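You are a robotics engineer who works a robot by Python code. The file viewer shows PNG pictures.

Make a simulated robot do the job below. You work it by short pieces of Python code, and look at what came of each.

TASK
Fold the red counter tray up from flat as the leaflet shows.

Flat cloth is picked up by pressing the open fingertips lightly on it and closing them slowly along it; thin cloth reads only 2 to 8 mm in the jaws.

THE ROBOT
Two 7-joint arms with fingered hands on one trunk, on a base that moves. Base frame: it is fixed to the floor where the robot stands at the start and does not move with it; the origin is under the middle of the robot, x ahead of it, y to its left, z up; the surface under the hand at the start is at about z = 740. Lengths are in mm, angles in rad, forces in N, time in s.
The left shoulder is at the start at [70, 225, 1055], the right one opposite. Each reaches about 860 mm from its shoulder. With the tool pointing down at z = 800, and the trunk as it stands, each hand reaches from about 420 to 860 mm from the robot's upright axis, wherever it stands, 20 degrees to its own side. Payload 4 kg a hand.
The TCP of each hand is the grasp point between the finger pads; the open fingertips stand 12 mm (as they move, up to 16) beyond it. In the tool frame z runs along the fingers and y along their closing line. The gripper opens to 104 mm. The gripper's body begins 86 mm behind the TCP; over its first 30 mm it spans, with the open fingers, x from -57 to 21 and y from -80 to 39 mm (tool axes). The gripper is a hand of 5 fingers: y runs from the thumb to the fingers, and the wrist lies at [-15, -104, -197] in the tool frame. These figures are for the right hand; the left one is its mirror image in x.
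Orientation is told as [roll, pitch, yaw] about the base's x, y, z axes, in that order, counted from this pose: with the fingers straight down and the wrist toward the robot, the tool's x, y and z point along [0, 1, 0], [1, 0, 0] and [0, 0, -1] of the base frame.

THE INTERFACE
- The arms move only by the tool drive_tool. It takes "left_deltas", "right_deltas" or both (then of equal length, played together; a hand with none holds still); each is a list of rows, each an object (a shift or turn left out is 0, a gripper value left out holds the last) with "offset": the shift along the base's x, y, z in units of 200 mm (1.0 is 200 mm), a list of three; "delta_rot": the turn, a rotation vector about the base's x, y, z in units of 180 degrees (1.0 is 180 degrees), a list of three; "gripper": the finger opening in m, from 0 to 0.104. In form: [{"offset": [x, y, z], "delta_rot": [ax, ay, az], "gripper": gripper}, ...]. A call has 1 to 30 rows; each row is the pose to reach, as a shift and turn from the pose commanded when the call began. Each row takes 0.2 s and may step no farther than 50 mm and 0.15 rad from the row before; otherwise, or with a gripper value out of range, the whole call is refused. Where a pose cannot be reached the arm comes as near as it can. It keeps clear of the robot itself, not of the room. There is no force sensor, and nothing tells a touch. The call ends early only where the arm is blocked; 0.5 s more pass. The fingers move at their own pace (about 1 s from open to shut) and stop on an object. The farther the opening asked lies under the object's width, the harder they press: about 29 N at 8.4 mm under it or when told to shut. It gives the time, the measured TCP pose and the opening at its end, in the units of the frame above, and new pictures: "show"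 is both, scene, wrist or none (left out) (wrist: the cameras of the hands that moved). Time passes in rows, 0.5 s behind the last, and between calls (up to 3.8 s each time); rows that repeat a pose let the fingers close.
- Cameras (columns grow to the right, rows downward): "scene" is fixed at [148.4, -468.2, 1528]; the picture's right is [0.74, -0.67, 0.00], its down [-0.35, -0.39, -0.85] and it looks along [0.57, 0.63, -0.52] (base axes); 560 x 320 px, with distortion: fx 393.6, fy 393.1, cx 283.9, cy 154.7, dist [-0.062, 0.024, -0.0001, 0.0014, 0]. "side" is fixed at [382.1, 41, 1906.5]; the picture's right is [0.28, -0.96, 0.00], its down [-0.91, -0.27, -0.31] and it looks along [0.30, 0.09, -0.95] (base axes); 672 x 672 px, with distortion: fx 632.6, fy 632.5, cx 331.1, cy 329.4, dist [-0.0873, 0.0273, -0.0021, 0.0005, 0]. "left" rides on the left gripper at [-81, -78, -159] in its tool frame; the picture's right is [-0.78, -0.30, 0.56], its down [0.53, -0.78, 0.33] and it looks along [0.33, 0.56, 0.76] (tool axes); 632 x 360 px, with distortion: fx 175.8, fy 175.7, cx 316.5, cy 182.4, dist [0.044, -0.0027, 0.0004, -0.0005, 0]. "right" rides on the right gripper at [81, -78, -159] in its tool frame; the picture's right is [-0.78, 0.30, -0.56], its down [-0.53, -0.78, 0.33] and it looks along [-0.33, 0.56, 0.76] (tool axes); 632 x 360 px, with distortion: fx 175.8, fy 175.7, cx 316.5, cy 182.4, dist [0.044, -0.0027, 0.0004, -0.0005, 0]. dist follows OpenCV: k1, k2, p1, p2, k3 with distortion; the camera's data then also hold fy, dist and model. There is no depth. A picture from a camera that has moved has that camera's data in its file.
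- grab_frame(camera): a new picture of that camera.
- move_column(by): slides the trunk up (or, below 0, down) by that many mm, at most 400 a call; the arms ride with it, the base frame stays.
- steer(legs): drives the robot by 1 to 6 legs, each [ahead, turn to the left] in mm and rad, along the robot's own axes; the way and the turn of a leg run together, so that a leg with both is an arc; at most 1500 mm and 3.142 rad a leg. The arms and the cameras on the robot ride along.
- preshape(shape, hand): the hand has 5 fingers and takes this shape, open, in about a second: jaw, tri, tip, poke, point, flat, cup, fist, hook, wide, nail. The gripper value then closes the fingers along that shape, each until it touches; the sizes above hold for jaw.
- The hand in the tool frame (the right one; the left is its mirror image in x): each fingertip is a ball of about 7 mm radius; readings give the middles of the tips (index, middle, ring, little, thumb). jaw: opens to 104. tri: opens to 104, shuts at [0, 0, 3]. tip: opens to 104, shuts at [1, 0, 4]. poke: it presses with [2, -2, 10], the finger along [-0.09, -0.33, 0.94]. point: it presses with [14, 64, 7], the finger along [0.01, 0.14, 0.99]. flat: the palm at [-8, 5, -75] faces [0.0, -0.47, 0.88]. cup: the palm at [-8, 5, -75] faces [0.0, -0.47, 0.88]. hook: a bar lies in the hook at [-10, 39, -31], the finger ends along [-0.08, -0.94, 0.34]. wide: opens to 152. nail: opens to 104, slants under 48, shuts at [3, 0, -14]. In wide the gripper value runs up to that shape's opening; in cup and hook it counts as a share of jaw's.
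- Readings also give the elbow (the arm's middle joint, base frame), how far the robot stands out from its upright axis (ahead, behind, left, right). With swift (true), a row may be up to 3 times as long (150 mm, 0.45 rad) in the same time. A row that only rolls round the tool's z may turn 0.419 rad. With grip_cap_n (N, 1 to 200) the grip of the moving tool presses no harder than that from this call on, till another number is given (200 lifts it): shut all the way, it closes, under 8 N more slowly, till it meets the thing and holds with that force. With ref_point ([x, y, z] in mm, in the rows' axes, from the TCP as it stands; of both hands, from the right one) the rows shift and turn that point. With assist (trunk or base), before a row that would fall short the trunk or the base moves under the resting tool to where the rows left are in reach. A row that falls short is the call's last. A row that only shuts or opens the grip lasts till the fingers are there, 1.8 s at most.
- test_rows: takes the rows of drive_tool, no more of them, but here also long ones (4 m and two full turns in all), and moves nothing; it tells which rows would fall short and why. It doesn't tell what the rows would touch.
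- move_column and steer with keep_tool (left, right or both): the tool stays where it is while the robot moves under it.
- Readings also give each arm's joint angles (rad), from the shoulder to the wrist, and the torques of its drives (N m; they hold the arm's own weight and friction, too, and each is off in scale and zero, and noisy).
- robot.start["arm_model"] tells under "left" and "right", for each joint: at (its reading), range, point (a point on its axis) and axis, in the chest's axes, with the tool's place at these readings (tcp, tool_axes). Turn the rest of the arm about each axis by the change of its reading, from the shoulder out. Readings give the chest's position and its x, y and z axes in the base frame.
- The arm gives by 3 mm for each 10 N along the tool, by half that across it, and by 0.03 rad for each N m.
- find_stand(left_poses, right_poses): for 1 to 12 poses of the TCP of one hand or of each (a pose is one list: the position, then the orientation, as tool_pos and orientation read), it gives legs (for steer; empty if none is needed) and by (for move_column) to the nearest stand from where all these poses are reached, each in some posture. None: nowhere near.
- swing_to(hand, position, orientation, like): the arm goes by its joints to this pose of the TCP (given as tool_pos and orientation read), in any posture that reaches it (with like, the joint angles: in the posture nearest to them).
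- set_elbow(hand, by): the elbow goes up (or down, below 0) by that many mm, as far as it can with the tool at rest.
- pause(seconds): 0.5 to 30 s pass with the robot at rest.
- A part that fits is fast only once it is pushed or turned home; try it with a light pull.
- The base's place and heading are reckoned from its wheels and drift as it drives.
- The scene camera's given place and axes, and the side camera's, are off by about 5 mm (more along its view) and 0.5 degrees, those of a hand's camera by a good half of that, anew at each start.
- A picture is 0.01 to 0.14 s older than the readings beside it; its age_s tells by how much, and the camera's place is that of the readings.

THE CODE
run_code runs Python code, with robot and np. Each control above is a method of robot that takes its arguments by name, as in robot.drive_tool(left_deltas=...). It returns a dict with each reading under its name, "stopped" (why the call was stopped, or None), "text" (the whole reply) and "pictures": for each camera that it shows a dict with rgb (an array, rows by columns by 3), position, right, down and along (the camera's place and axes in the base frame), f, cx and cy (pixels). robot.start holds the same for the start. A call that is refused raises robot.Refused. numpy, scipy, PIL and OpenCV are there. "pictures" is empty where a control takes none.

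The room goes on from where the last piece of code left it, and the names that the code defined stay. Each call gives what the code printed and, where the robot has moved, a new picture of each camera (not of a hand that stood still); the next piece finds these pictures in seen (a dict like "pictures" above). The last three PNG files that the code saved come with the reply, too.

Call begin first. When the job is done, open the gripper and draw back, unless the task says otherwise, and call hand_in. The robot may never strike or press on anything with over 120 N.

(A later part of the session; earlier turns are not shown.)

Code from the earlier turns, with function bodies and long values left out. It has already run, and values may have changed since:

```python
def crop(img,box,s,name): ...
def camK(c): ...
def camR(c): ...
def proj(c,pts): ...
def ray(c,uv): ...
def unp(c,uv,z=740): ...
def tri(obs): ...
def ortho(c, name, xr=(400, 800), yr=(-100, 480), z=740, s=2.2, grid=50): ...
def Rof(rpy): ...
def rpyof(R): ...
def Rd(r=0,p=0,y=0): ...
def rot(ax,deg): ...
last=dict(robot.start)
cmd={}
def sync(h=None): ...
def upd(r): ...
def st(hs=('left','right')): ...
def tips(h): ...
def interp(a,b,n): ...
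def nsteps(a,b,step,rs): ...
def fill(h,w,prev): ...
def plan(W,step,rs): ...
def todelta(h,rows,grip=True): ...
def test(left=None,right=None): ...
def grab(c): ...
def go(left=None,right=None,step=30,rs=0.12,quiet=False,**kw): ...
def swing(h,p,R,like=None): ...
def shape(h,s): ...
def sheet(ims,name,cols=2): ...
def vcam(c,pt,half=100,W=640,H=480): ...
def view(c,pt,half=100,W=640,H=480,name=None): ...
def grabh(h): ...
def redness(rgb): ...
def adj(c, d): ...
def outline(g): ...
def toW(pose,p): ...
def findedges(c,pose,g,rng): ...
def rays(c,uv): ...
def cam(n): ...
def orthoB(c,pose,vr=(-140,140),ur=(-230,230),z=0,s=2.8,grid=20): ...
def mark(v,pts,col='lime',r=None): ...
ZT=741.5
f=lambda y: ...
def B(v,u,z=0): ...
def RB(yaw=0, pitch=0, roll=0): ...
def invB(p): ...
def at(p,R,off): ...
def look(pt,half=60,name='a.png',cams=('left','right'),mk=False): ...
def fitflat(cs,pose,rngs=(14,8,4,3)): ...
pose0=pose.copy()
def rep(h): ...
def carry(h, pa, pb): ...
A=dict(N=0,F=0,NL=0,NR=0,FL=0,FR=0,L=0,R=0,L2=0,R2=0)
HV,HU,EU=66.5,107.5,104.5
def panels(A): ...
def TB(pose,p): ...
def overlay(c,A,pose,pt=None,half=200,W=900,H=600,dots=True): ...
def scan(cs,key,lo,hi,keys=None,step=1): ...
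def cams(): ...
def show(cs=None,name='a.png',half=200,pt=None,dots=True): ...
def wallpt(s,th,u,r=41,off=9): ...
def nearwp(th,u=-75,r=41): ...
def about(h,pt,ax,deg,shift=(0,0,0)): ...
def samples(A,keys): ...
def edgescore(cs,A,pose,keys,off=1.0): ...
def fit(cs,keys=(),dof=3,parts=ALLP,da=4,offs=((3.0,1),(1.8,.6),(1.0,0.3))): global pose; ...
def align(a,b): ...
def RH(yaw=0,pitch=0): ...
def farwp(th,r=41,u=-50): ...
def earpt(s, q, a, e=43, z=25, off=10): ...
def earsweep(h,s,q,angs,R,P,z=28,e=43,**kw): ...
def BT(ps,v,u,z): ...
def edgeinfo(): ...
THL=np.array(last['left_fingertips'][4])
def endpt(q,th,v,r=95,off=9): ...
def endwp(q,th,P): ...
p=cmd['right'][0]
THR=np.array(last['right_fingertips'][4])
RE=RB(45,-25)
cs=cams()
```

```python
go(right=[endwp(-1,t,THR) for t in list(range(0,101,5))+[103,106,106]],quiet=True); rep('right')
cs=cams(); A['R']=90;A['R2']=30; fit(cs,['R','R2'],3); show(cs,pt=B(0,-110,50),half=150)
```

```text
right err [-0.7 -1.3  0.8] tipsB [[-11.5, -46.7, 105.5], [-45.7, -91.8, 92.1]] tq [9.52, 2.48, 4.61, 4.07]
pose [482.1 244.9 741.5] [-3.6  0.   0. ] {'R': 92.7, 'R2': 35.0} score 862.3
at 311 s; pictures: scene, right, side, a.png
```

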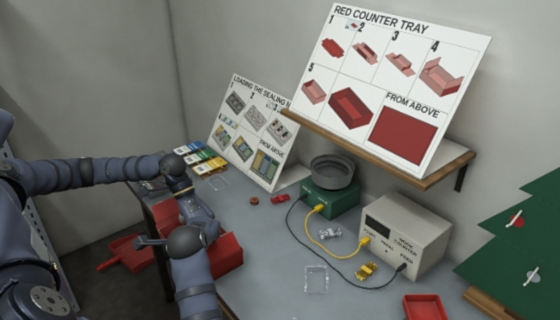

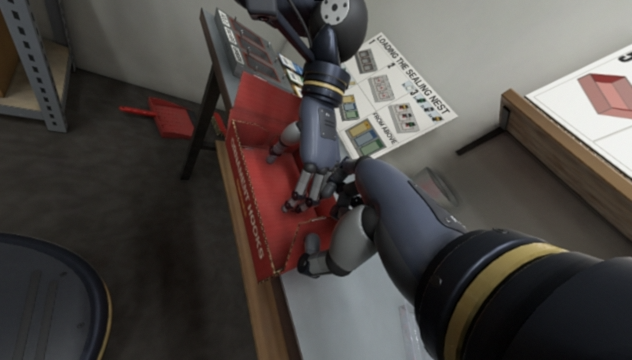

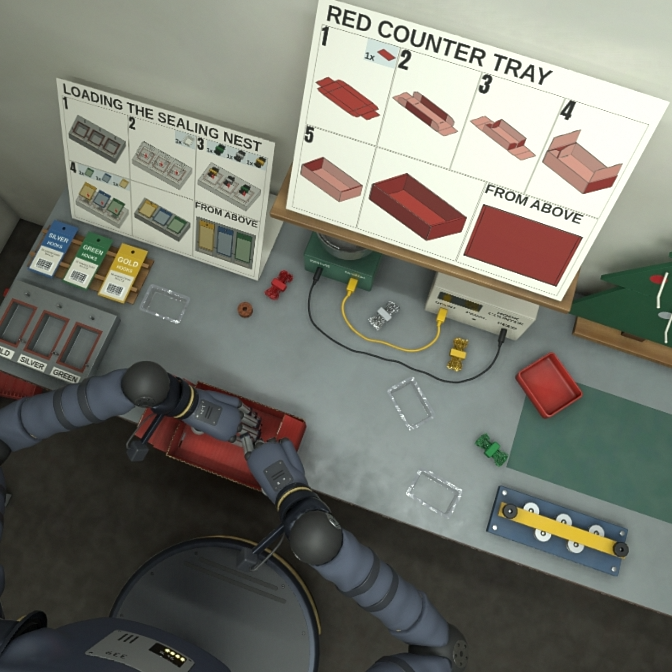

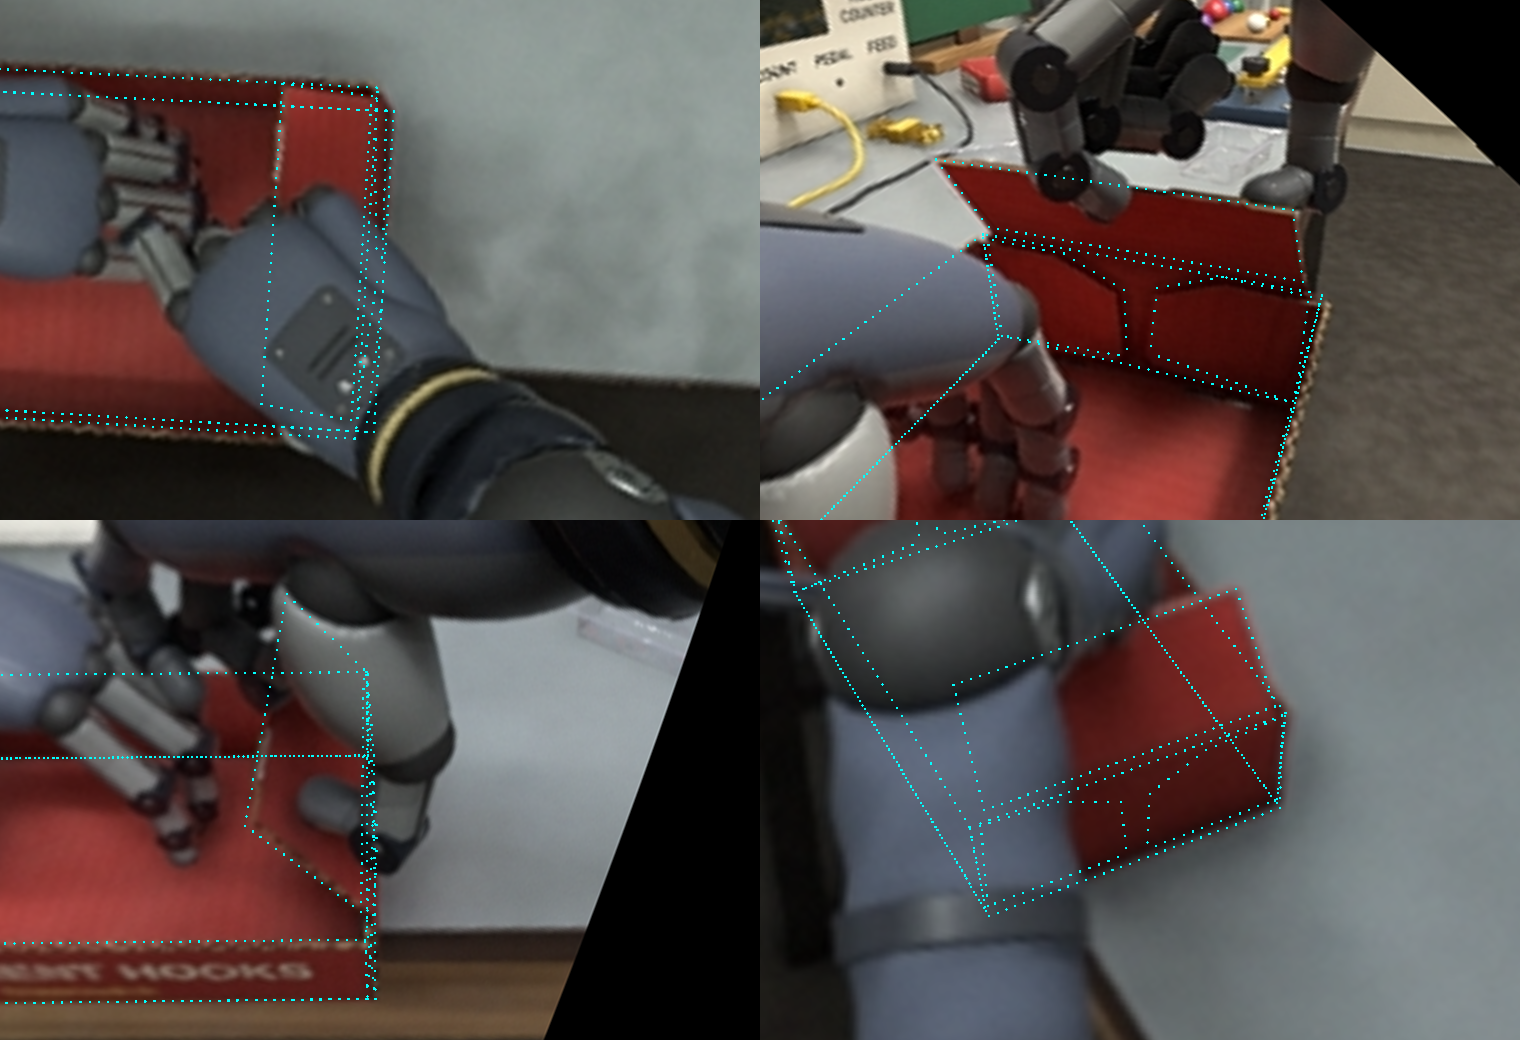

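```python
go(right=[endwp(-1,t,THR) for t in (100,90,80,70,60)],quiet=True)
p=cmd['right'][0]
go(right=[(p+B(0,-6,0)-B(0,0,0)+[0,0,5],),(p+B(0,-12,0)-B(0,0,0)+[0,0,60],),(B(-30,-200,160),RB(50,0))],quiet=True)
p=cmd['left'][0]
go(left=[(p+[0,0,12],),(p+[0,0,130],),(B(-30,150,165),RB(-55,0))],quiet=True)
shape('right','point'); shape('left','point'); upd(robot.pause(seconds=1))
PT=np.array(last['right_fingertips'][0]); PTL=np.array(last['left_fingertips'][0]); print(PT,PTL)
cs=cams(); A['R']=56; A['R2']=18; fit(cs,['R','R2','L','L2','N','F'],3); show(cs)
RP=RB(40,12); RPL=RB(-40,12)
test(left=[(at(B(-92,85,140),RPL,PTL),RPL),(at(B(-92,85,28),RPL,PTL),RPL)],right=[(at(B(-92,-85,140),RP,PT),RP),(at(B(-92,-85,28),RP,PT),RP)])
```

```text
right point 0.1 [[14.9, 67.0, -2.7], [-8.5, -8.1, -51.8], [-24.3, -9.4, -59.7], [-37.0, -11.0, -60.0], [18.6, 32.7, -27.2]]
left point 0.0 [[-13.9, 64.8, -1.1], [10.5, -7.7, -54.7], [24.8, -9.9, -58.2], [37.3, -10.1, -61.7], [-27.0, 38.0, -24.5]]
[14.  63.1  0.6] [-14.2  63.   -0.9]
pose [481.  244.9 741.5] [-3.9  0.   0. ] {'R': 50.5, 'R2': 25.1, 'L': 55.8, 'L2': 14.0, 'N': 86.6, 'F': 86.9} score 1233.0
left hand would fall short: row 1, 2 (row 1: joint 4 at its end (1 is at the shoulder); short by 7.0 mm and 0.017 rad; the last pose is in reach with the trunk moved by 50.0 mm; with assist the robot looks for a place from which the rows are in reach)
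right hand would fall short: row 2 (row 2: joint 4 at its end (1 is at the shoulder); short by 109.0 mm and 0.0 rad; the last pose is in reach with the trunk moved by 50.0 mm; with assist the robot looks for a place from which the rows are in reach)
left fingertips at the last pose, as now bent (base frame): [[397.0, 338.0, 769.0], [373.0, 395.0, 839.0], [382.0, 407.0, 845.0], [391.0, 416.0, 849.0], [375.0, 354.0, 802.0]]
right fingertips at the last pose, as now bent (base frame): [[382.0, 167.0, 771.0], [350.0, 115.0, 842.0], [358.0, 101.0, 847.0], [366.0, 92.0, 851.0], [359.0, 155.0, 804.0]]
at 322 s; pictures: scene, right, left, side, a.png
```

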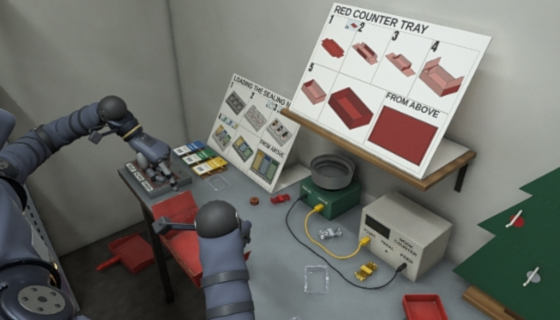

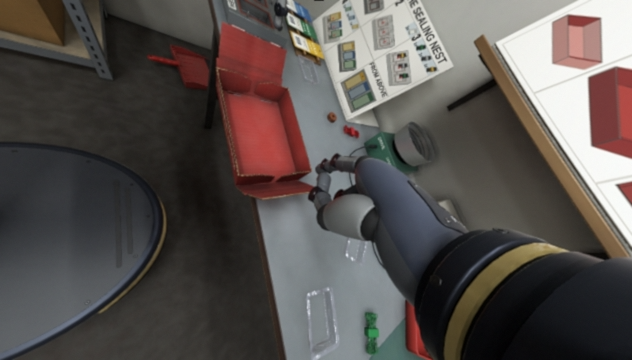

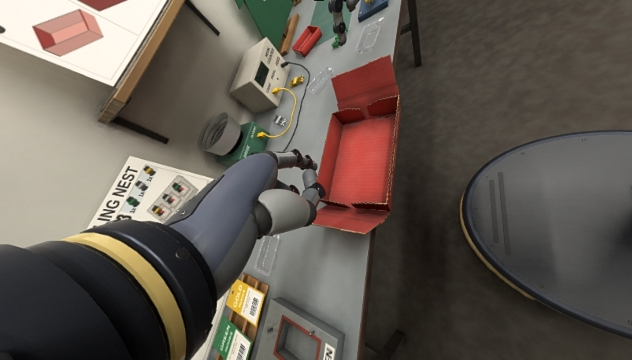

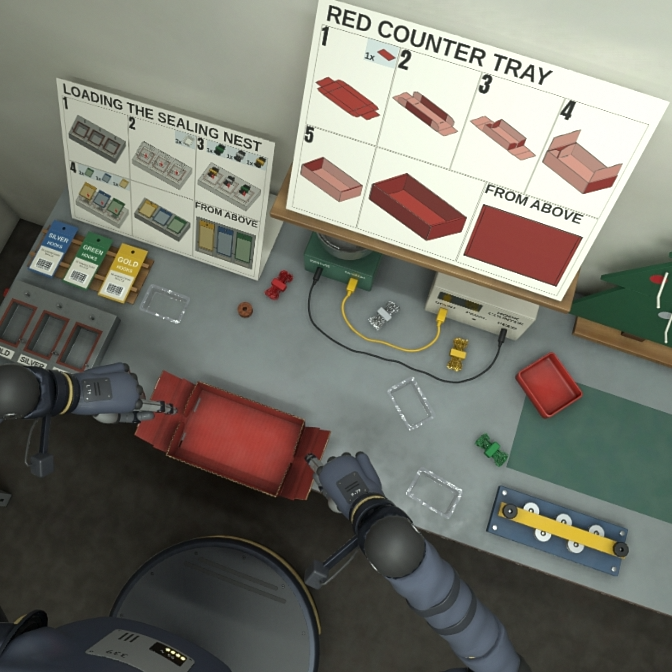

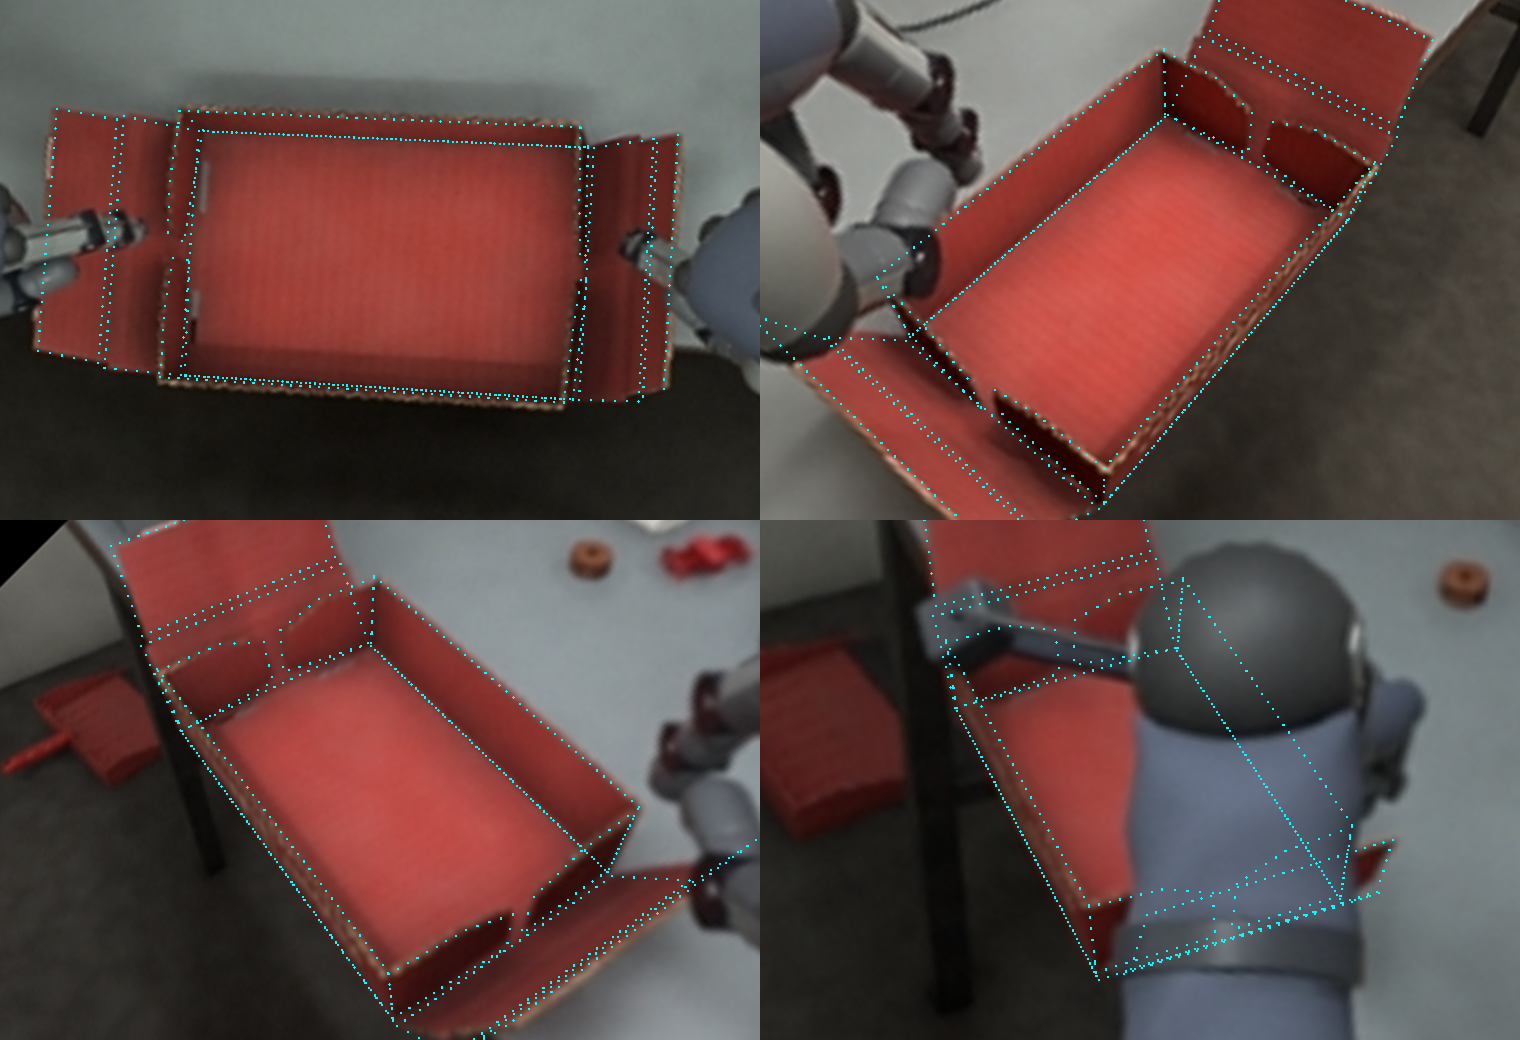

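```python
r=upd(robot.move_column(by=100)); print(r['stopped'],last['chest position']); sync()
RP=RB(40,10); RPL=RB(-40,10)
wl=[(at(B(-95,85,140),RPL,PTL),RPL),(at(B(-95,85,26),RPL,PTL),RPL)]; wr=[(at(B(-95,-85,140),RP,PT),RP),(at(B(-95,-85,26),RP,PT),RP)]
r=test(left=wl,right=wr)
if 'short' not in r['text']:
    go(left=wl,right=wr)
    tgt=np.r_[toW(pose0,[[-20,0]])[0,:2],pose0[2],ZT,0,0]
    go(left=[(at(B(-81,85,26),RPL,PTL),),(at(BT(tgt,-79,85,26),RPL,PTL),)],right=[(at(B(-81,-85,26),RP,PT),),(at(BT(tgt,-79,-85,26),RP,PT),)],step=7,quiet=True)
    go(left=[(at(BT(tgt,-95,85,26),RPL,PTL),),(at(BT(tgt,-95,85,140),RPL,PTL),)],right=[(at(BT(tgt,-95,-85,26),RP,PT),),(at(BT(tgt,-95,-85,140),RP,PT),)],quiet=True)
    pose=tgt.copy()
    go(left=[(B(0,130,160),RB(-65,0))],right=[(B(0,-160,160),RB(60,0))],quiet=True)
    cs=cams(); fit(cs,['R','R2','L','L2','N','F'],3); show(cs)
```

```text
None [27.5, 244.5, 1138.1]
left hand would fall short: row 1, 2 (row 1: joint 4 at its end (1 is at the shoulder); short by 48.0 mm and 0.105 rad; another posture of the arm reaches the last pose; with assist the robot looks for a place from which the rows are in reach)
right hand would fall short: row 1, 2 (row 1: joint 4 at its end (1 is at the shoulder); short by 52.0 mm and 0.087 rad; another posture of the arm reaches the last pose; with assist the robot looks for a place from which the rows are in reach)
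left fingertips at the last pose, as now bent (base frame): [[391.0, 336.0, 767.0], [365.0, 394.0, 836.0], [374.0, 406.0, 842.0], [383.0, 414.0, 846.0], [368.0, 352.0, 800.0]]
right fingertips at the last pose, as now bent (base frame): [[379.0, 165.0, 770.0], [345.0, 112.0, 839.0], [353.0, 98.0, 845.0], [360.0, 89.0, 848.0], [355.0, 153.0, 802.0]]
at 323 s; pictures: scene, right, left, side
```

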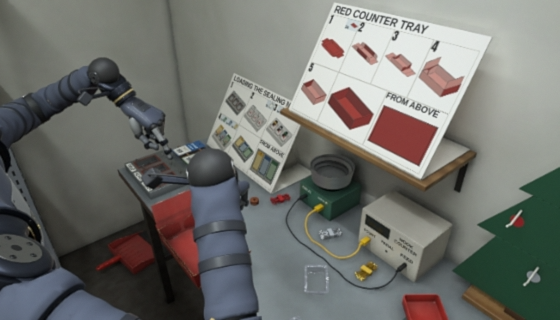

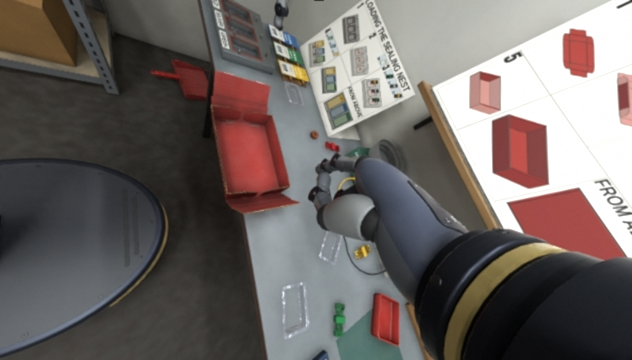

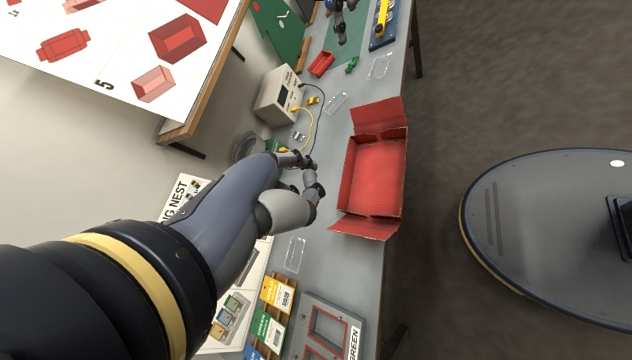

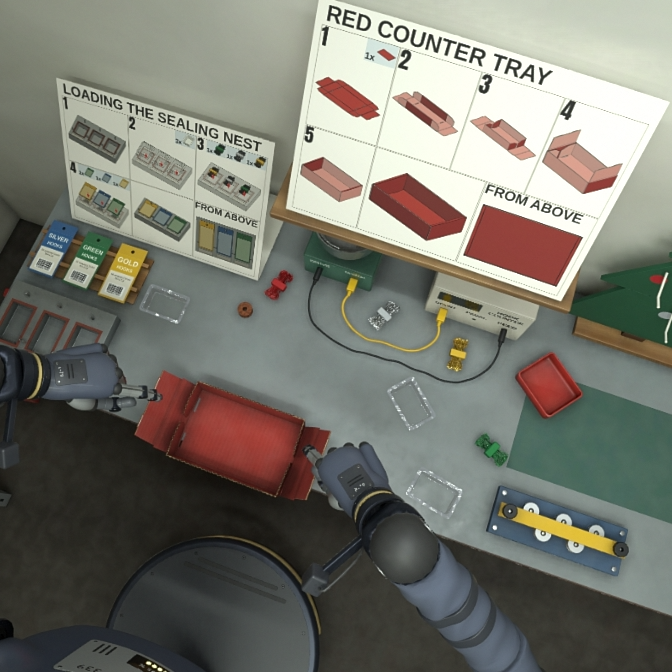

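```python
RP=RB(40,10); RPL=RB(-40,10)
wl=[(at(B(42,60,150),RPL,PTL),RPL),(at(B(42,60,24),RPL,PTL),RPL)]; wr=[(at(B(42,-60,150),RP,PT),RP),(at(B(42,-60,24),RP,PT),RP)]
r=test(left=wl,right=wr)
if 'would fall short' not in r['text']:
    go(left=wl,right=wr)
    tgt=np.r_[toW(pose0,[[-20,0]])[0,:2],pose0[2],ZT,0,0]
    go(left=[(at(B(55,60,24),RPL,PTL),),(at(BT(tgt,58,60,24),RPL,PTL),)],right=[(at(B(55,-60,24),RP,PT),),(at(BT(tgt,58,-60,24),RP,PT),)],step=7,quiet=True)
    go(left=[(at(BT(tgt,42,60,24),RPL,PTL),),(at(BT(tgt,42,60,140),RPL,PTL),)],right=[(at(BT(tgt,42,-60,24),RP,PT),),(at(BT(tgt,42,-60,140),RP,PT),)],quiet=True)
    pose=tgt.copy()
    go(left=[(B(0,130,160),RB(-65,0))],right=[(B(0,-160,160),RB(60,0))],quiet=True)
    cs=cams(); fit(cs,['R','R2','L','L2','N','F'],3); show(cs)
```

```text
every row is in reach
left fingertips at the last pose, as now bent (base frame): [[526.0, 302.0, 765.0], [500.0, 360.0, 834.0], [509.0, 372.0, 840.0], [518.0, 380.0, 844.0], [503.0, 318.0, 798.0]]
right fingertips at the last pose, as now bent (base frame): [[517.0, 181.0, 768.0], [483.0, 128.0, 837.0], [491.0, 113.0, 843.0], [499.0, 104.0, 846.0], [493.0, 168.0, 800.0]]
left [491.  354.1 779. ] rpy [  0.3  10.  -43.7] open 96.0 point err [-1.  -1.2  3.4] [ 0.2 -0.2  0.1]
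right [474.5 134.4 781.6] rpy [-0.1 10.1 35.9] open 0.1 point err [-2.5  0.1  4.6] [-0.2  0.  -0.2]
pose [541.7 241.7 741.5] [-4.  0.  0.] {'R': 44.8, 'R2': 34.8, 'L': 67.4, 'L2': -1.3, 'N': 84.8, 'F': 87.6} score 1260.8
at 332 s; pictures: scene, right, left, side, a.png
```

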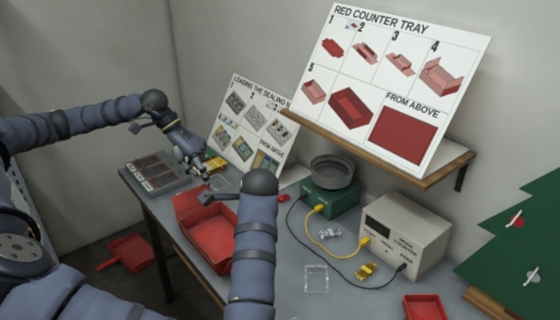

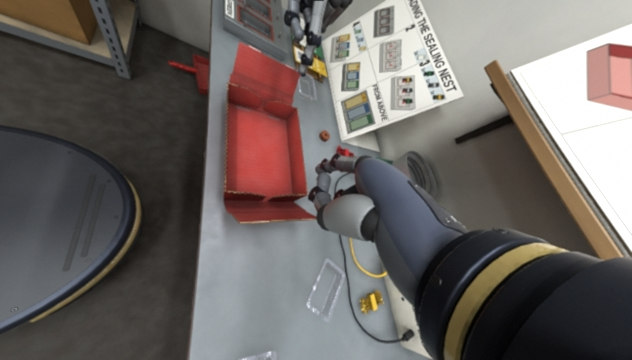

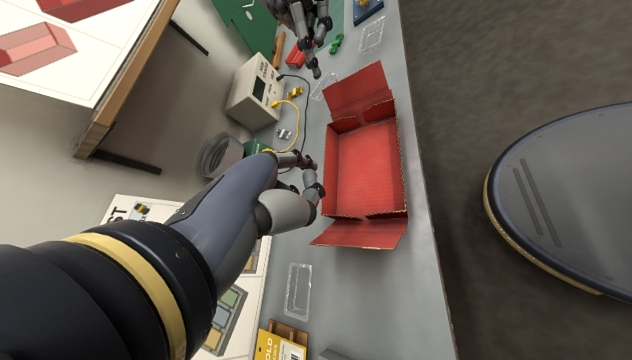

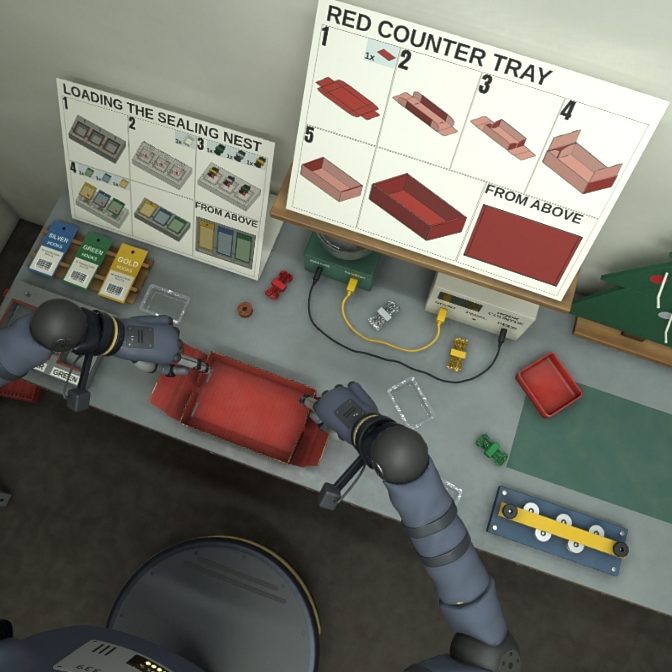

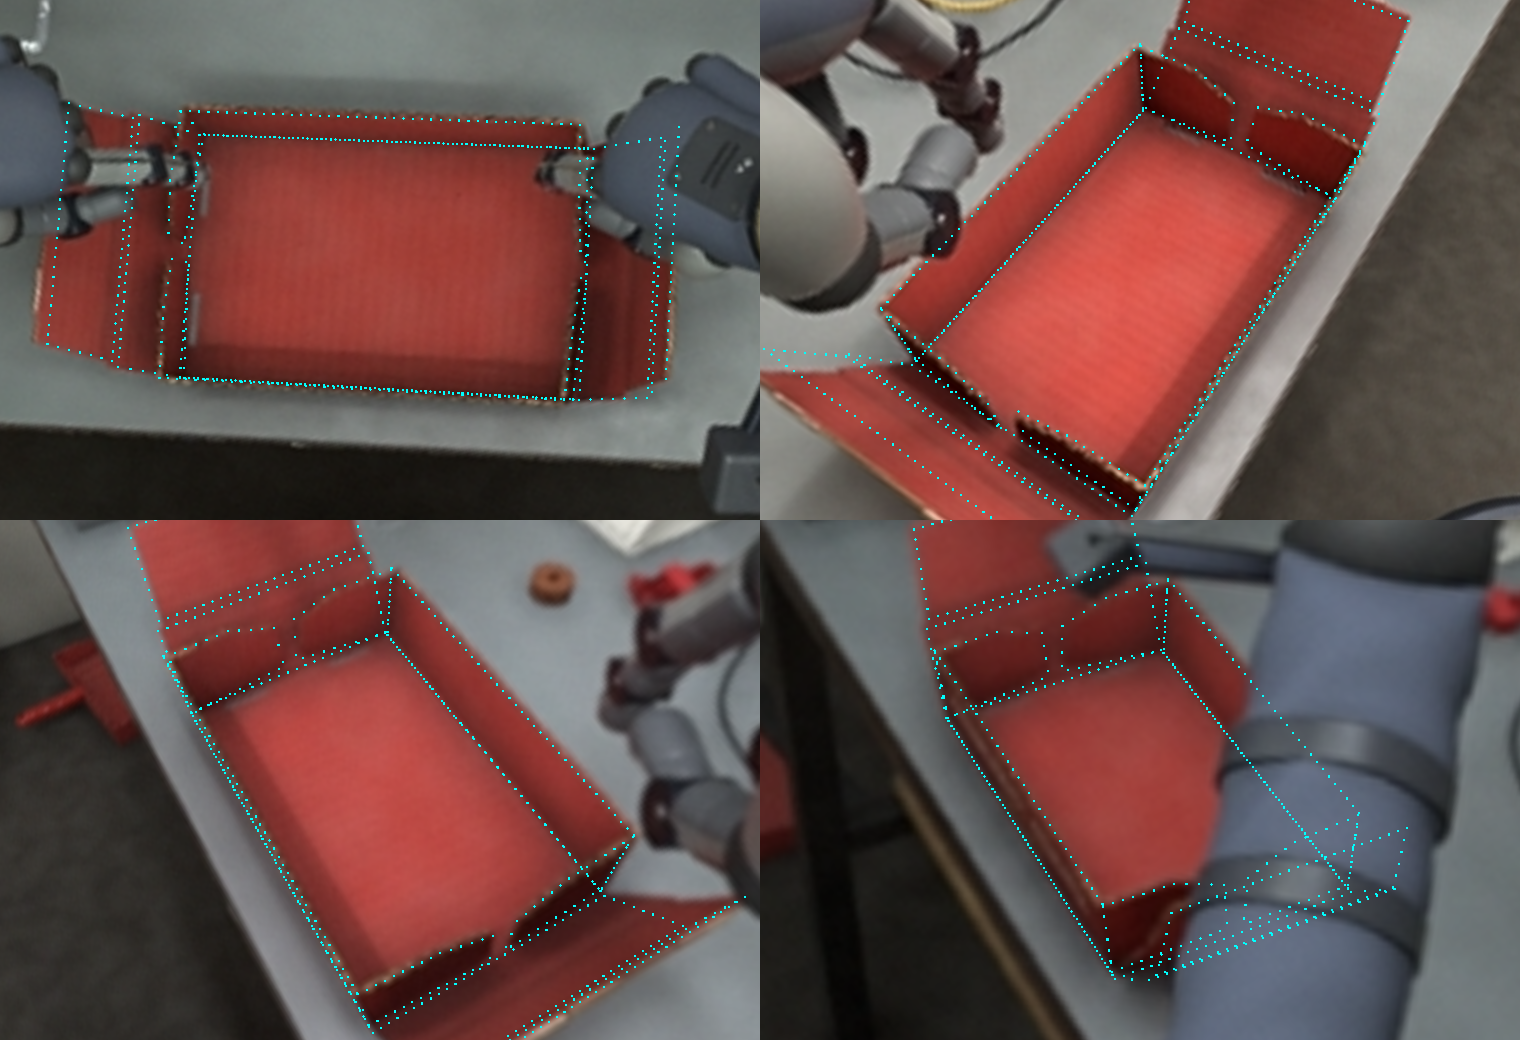

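```python
A.update(L=55,L2=14,R=54,R2=19)
shape('left','jaw'); shape('right','jaw')
def e2(a): a=np.radians(a); return np.array([-np.cos(a),np.sin(a)])
def Fpos(th,ph,r=38,off=8.5): return 52.5*e2(th)+5*e2(th+ph/2)+r*e2(th+ph)+off*e2(th+ph-90)+[0,-0.5]
def rollwp(q,F,p,g,v=-12):
    R=RB(-q*90,p); return (at(B(v,q*(HU-F[0]),F[1]),R,[0,g/2+7.5,4]),R,g)
def pinchwp(q,F,T,v=-12):
    d=np.array(F)-T; return rollwp(q,F,-np.degrees(np.arctan2(d[1],d[0])),np.linalg.norm(d)-15,v)
go(left=[(B(2,32,140),RB(-88,-0.5),70)],right=[rollwp(-1,(-70,170),-30,46)],quiet=True)
go(left=[(B(2,32,20),)],quiet=True); go(left=[(B(2,32,5),)],step=7,quiet=True); rep('left')
WA=[rollwp(-1,Fpos(t,f),p,46) for t,f,p in ((54,19,-40),(62,23,-40),(70,27,-40),(78,31,-40),(85,36,-40),(90,45,-40),(90,55,-40),(90,65,-40),(90,75,-38),(90,83,-35),(90,90,-32))]
W0=[rollwp(-1,(-72,130),-40,46),rollwp(-1,(-68,82),-40,46)]
r=test(right=W0+WA+[pinchwp(-1,Fpos(90,135),(-9.5,22)),pinchwp(-1,(13.5,20),(-9.5,20))])
if 'would fall short' not in r['text']:
    go(right=W0); rep('right'); print(last['right_fingertips'],last['right_elbow'])
    cs=cams(); fit(cs,[],3); show(cs,pt=B(0,-110,50),half=150)
```

```text
left jaw 97.9 [[-7.1, 58.9, 3.4], [10.8, 54.2, 3.5], [27.1, 49.5, 2.2], [42.1, 48.6, -14.8], [-0.8, -52.6, 4.2]]
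right jaw 97.0 [[5.9, 58.2, 2.6], [-11.3, 55.5, 3.6], [-27.1, 47.6, 1.9], [-42.9, 46.4, -13.8], [0.6, -54.4, 3.7]]
left err [-1.2 -2.4  6.6] tipsB [[-3.5, -12.5, 7.5], [13.8, -11.1, 9.0], [29.8, -12.4, 12.2], [45.5, -12.9, 24.8], [0.0, 73.1, 8.4]] tq [14.32, 2.33, 4.8, 3.07]
every row is in reach
right fingertips at the last pose, as now bent (base frame): [[517.0, 166.0, 763.0], [534.0, 165.0, 763.0], [550.0, 165.0, 767.0], [566.0, 165.0, 779.0], [518.0, 105.0, 764.0]]
right [515.6  38.6 807.8] rpy [  0.  -39.8  85.8] open 46.3 jaw err [-0.  -3.   0.8] [-0.2  0.  -0.1]
right err [-0.  -3.   0.8] tipsB [[-17.9, -178.7, 82.3], [0.2, -179.3, 82.8], [15.8, -180.5, 86.3], [30.9, -187.8, 95.3], [-12.4, -226.3, 43.8]] tq [11.94, 6.44, 4.9, 5.04]
[[6.2, 30.0, 4.2], [-11.9, 29.9, 3.4], [-27.5, 31.3, 0.0], [-42.7, 31.4, -11.6], [0.5, -31.2, 3.3]] [204.6, -186.5, 905.6]
pose [542.3 242.  741.5] [-4.3  0.   0. ] {} score 1060.2
at 341 s; pictures: scene, right, left, side, a.png
```

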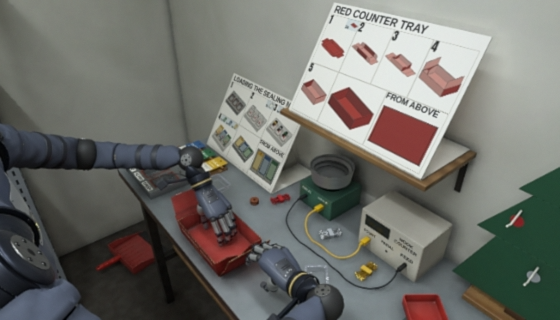

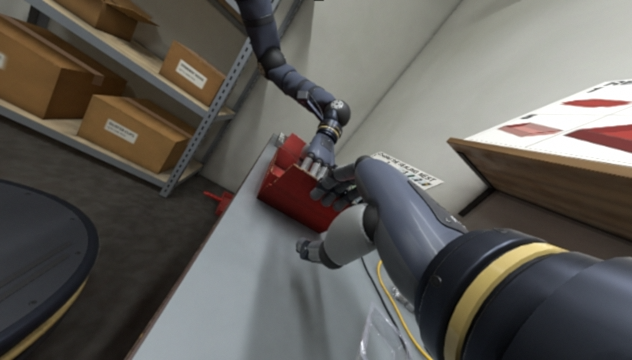

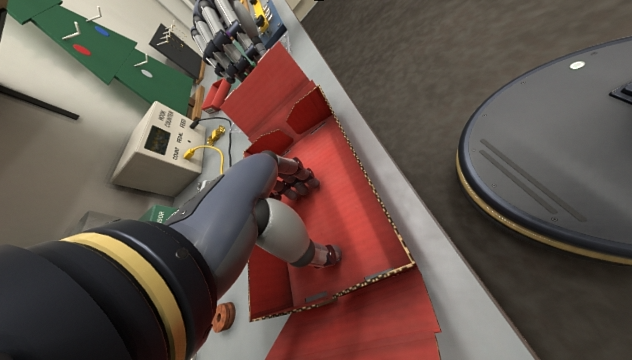

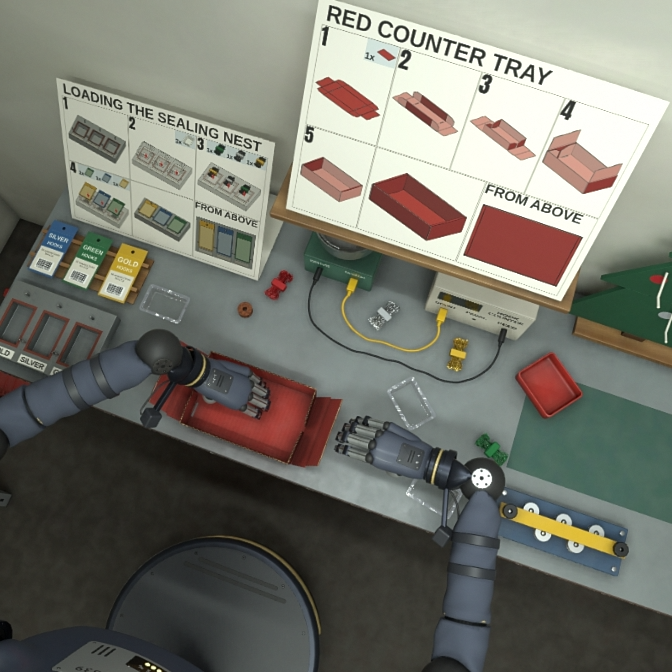

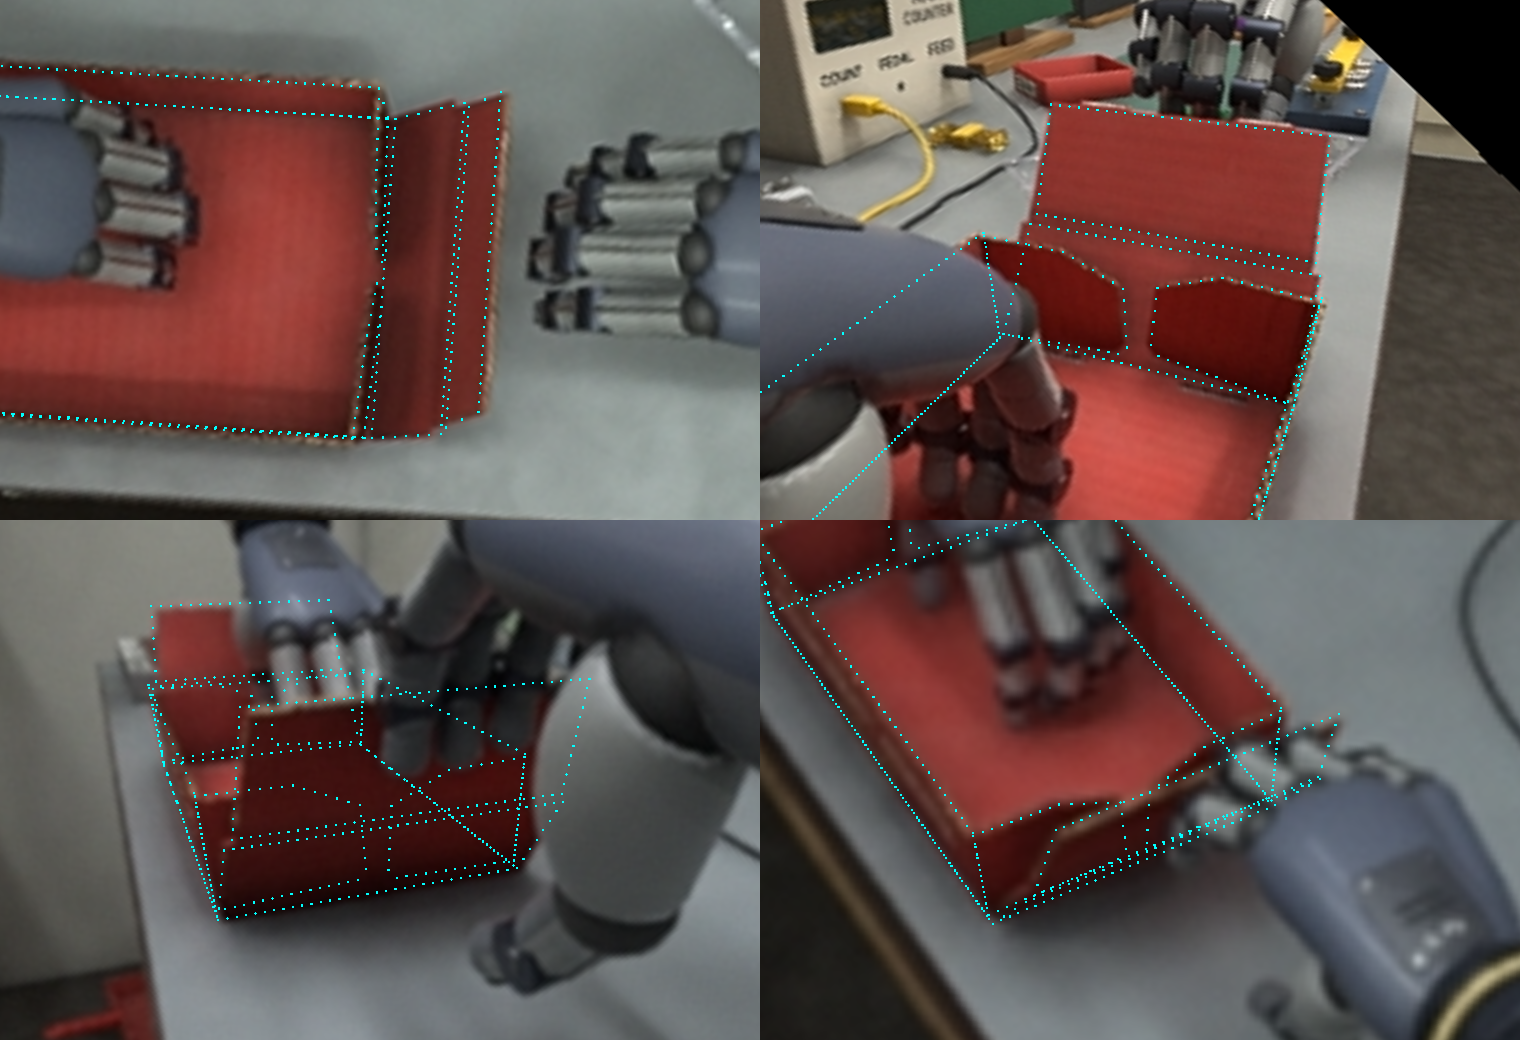

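```python
WA=[rollwp(-1,Fpos(t,f),p,46) for t,f,p in ((54,19,-40),(62,23,-40),(70,27,-40),(78,31,-40),(85,36,-40),(90,45,-40),(90,55,-40),(90,65,-40),(90,75,-38),(90,83,-35),(90,90,-32))]
go(right=WA,step=8); rep('right')
cs=cams(); A['R']=90; scan(cs,'R2',60,120); fit(cs,['R2'],3); show(cs,pt=B(0,-90,40),half=120)
```

```text
right [521.6 148.4 794.5] rpy [  0.  -32.3  85.5] open 46.3 jaw err [-1.8 -0.8  1.7] [ 0.3 -0.  -0.2]
right err [-1.8 -0.8  1.7] tipsB [[-19.8, -67.3, 65.5], [-1.7, -67.8, 66.1], [13.9, -68.5, 69.7], [29.0, -74.7, 79.6], [-14.3, -119.5, 33.6]] tq [11.14, 3.45, 4.37, 5.5]
R2 87.0 score 73.6 median 58.2
pose [542.7 241.4 741.5] [-4.2  0.   0. ] {'R2': 91.1} score 943.2
at 346 s; pictures: scene, right, left, side, a.png
```

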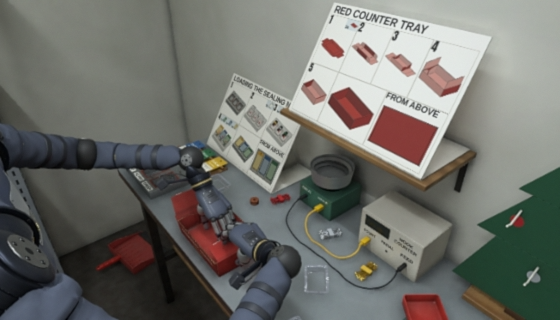

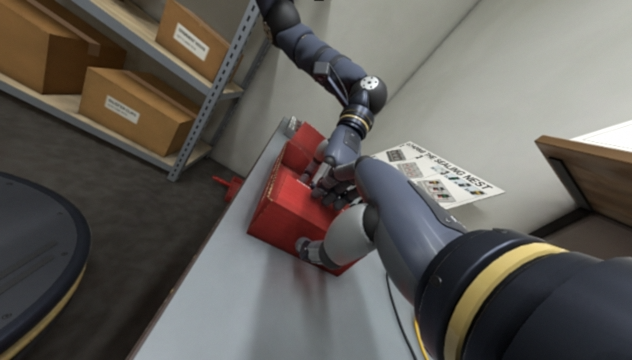

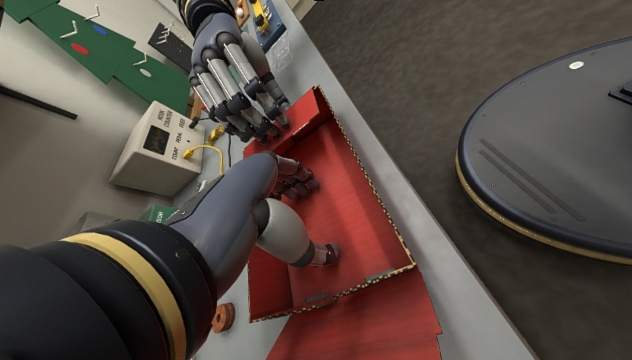

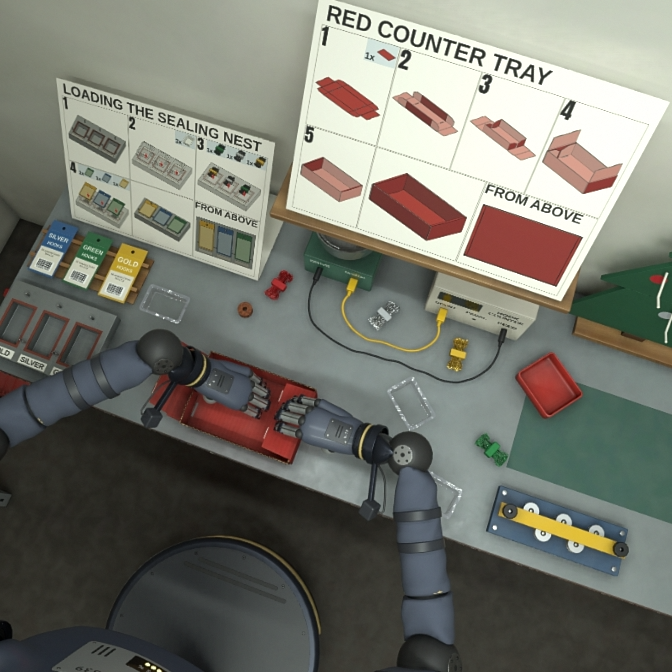

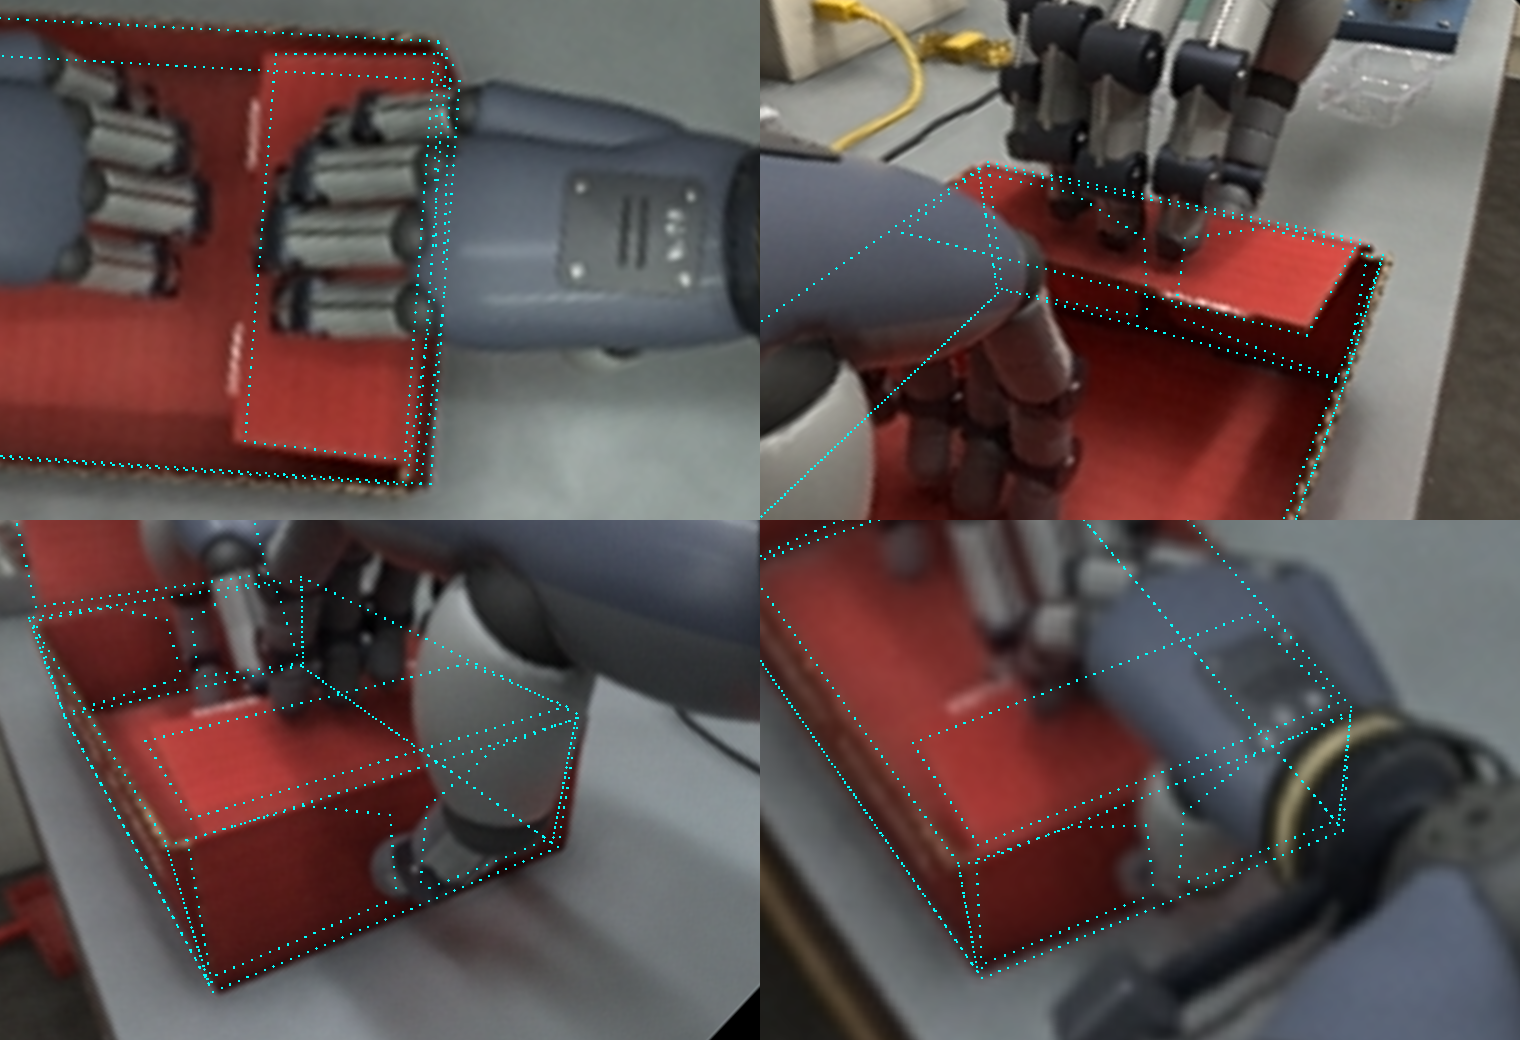

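```python
WB=[pinchwp(-1,Fpos(90,f,r)+[1.5,0],(-8,zt)) for f,r,zt in ((100,38,30),(110,38,27),(120,38,24),(130,38,22.5),(140,38,21))]
print([(round(w[2],1),np.degrees(rpyof(w[1]))[1].round(0)) for w in WB])
WB[0]=(WB[0][0],WB[0][1],46); WB[1]=(WB[1][0],WB[1][1],42.7); WB[2]=(WB[2][0],WB[2][1],39.5)
go(right=WB,step=50,rs=0.149); rep('right'); print(last['right_opening'])
cs=cams(); scan(cs,'R2',115,170); show(cs,pt=B(0,-90,30),half=110)
```

```text
[(np.float64(43.8), np.float64(-27.0)), (np.float64(42.0), np.float64(-24.0)), (np.float64(39.4), np.float64(-20.0)), (np.float64(35.5), np.float64(-16.0)), (np.float64(31.0), np.float64(-11.0))]
right [523.5 148.5 772.2] rpy [  0.1 -11.5  85.5] open 35.3 jaw err [-0.4 -0.4  1.2] [ 0.1  0.  -0.2]
right err [-0.4 -0.4  1.2] tipsB [[-17.6, -68.6, 31.9], [-0.9, -68.3, 31.6], [14.9, -71.9, 35.8], [30.5, -73.6, 47.5], [-12.6, -114.6, 24.4]] tq [12.5, 4.18, 5.81, 4.55]
35.3
R2 146.0 score 61.8 median 46.3
at 348 s; pictures: scene, right, side, a.png
```

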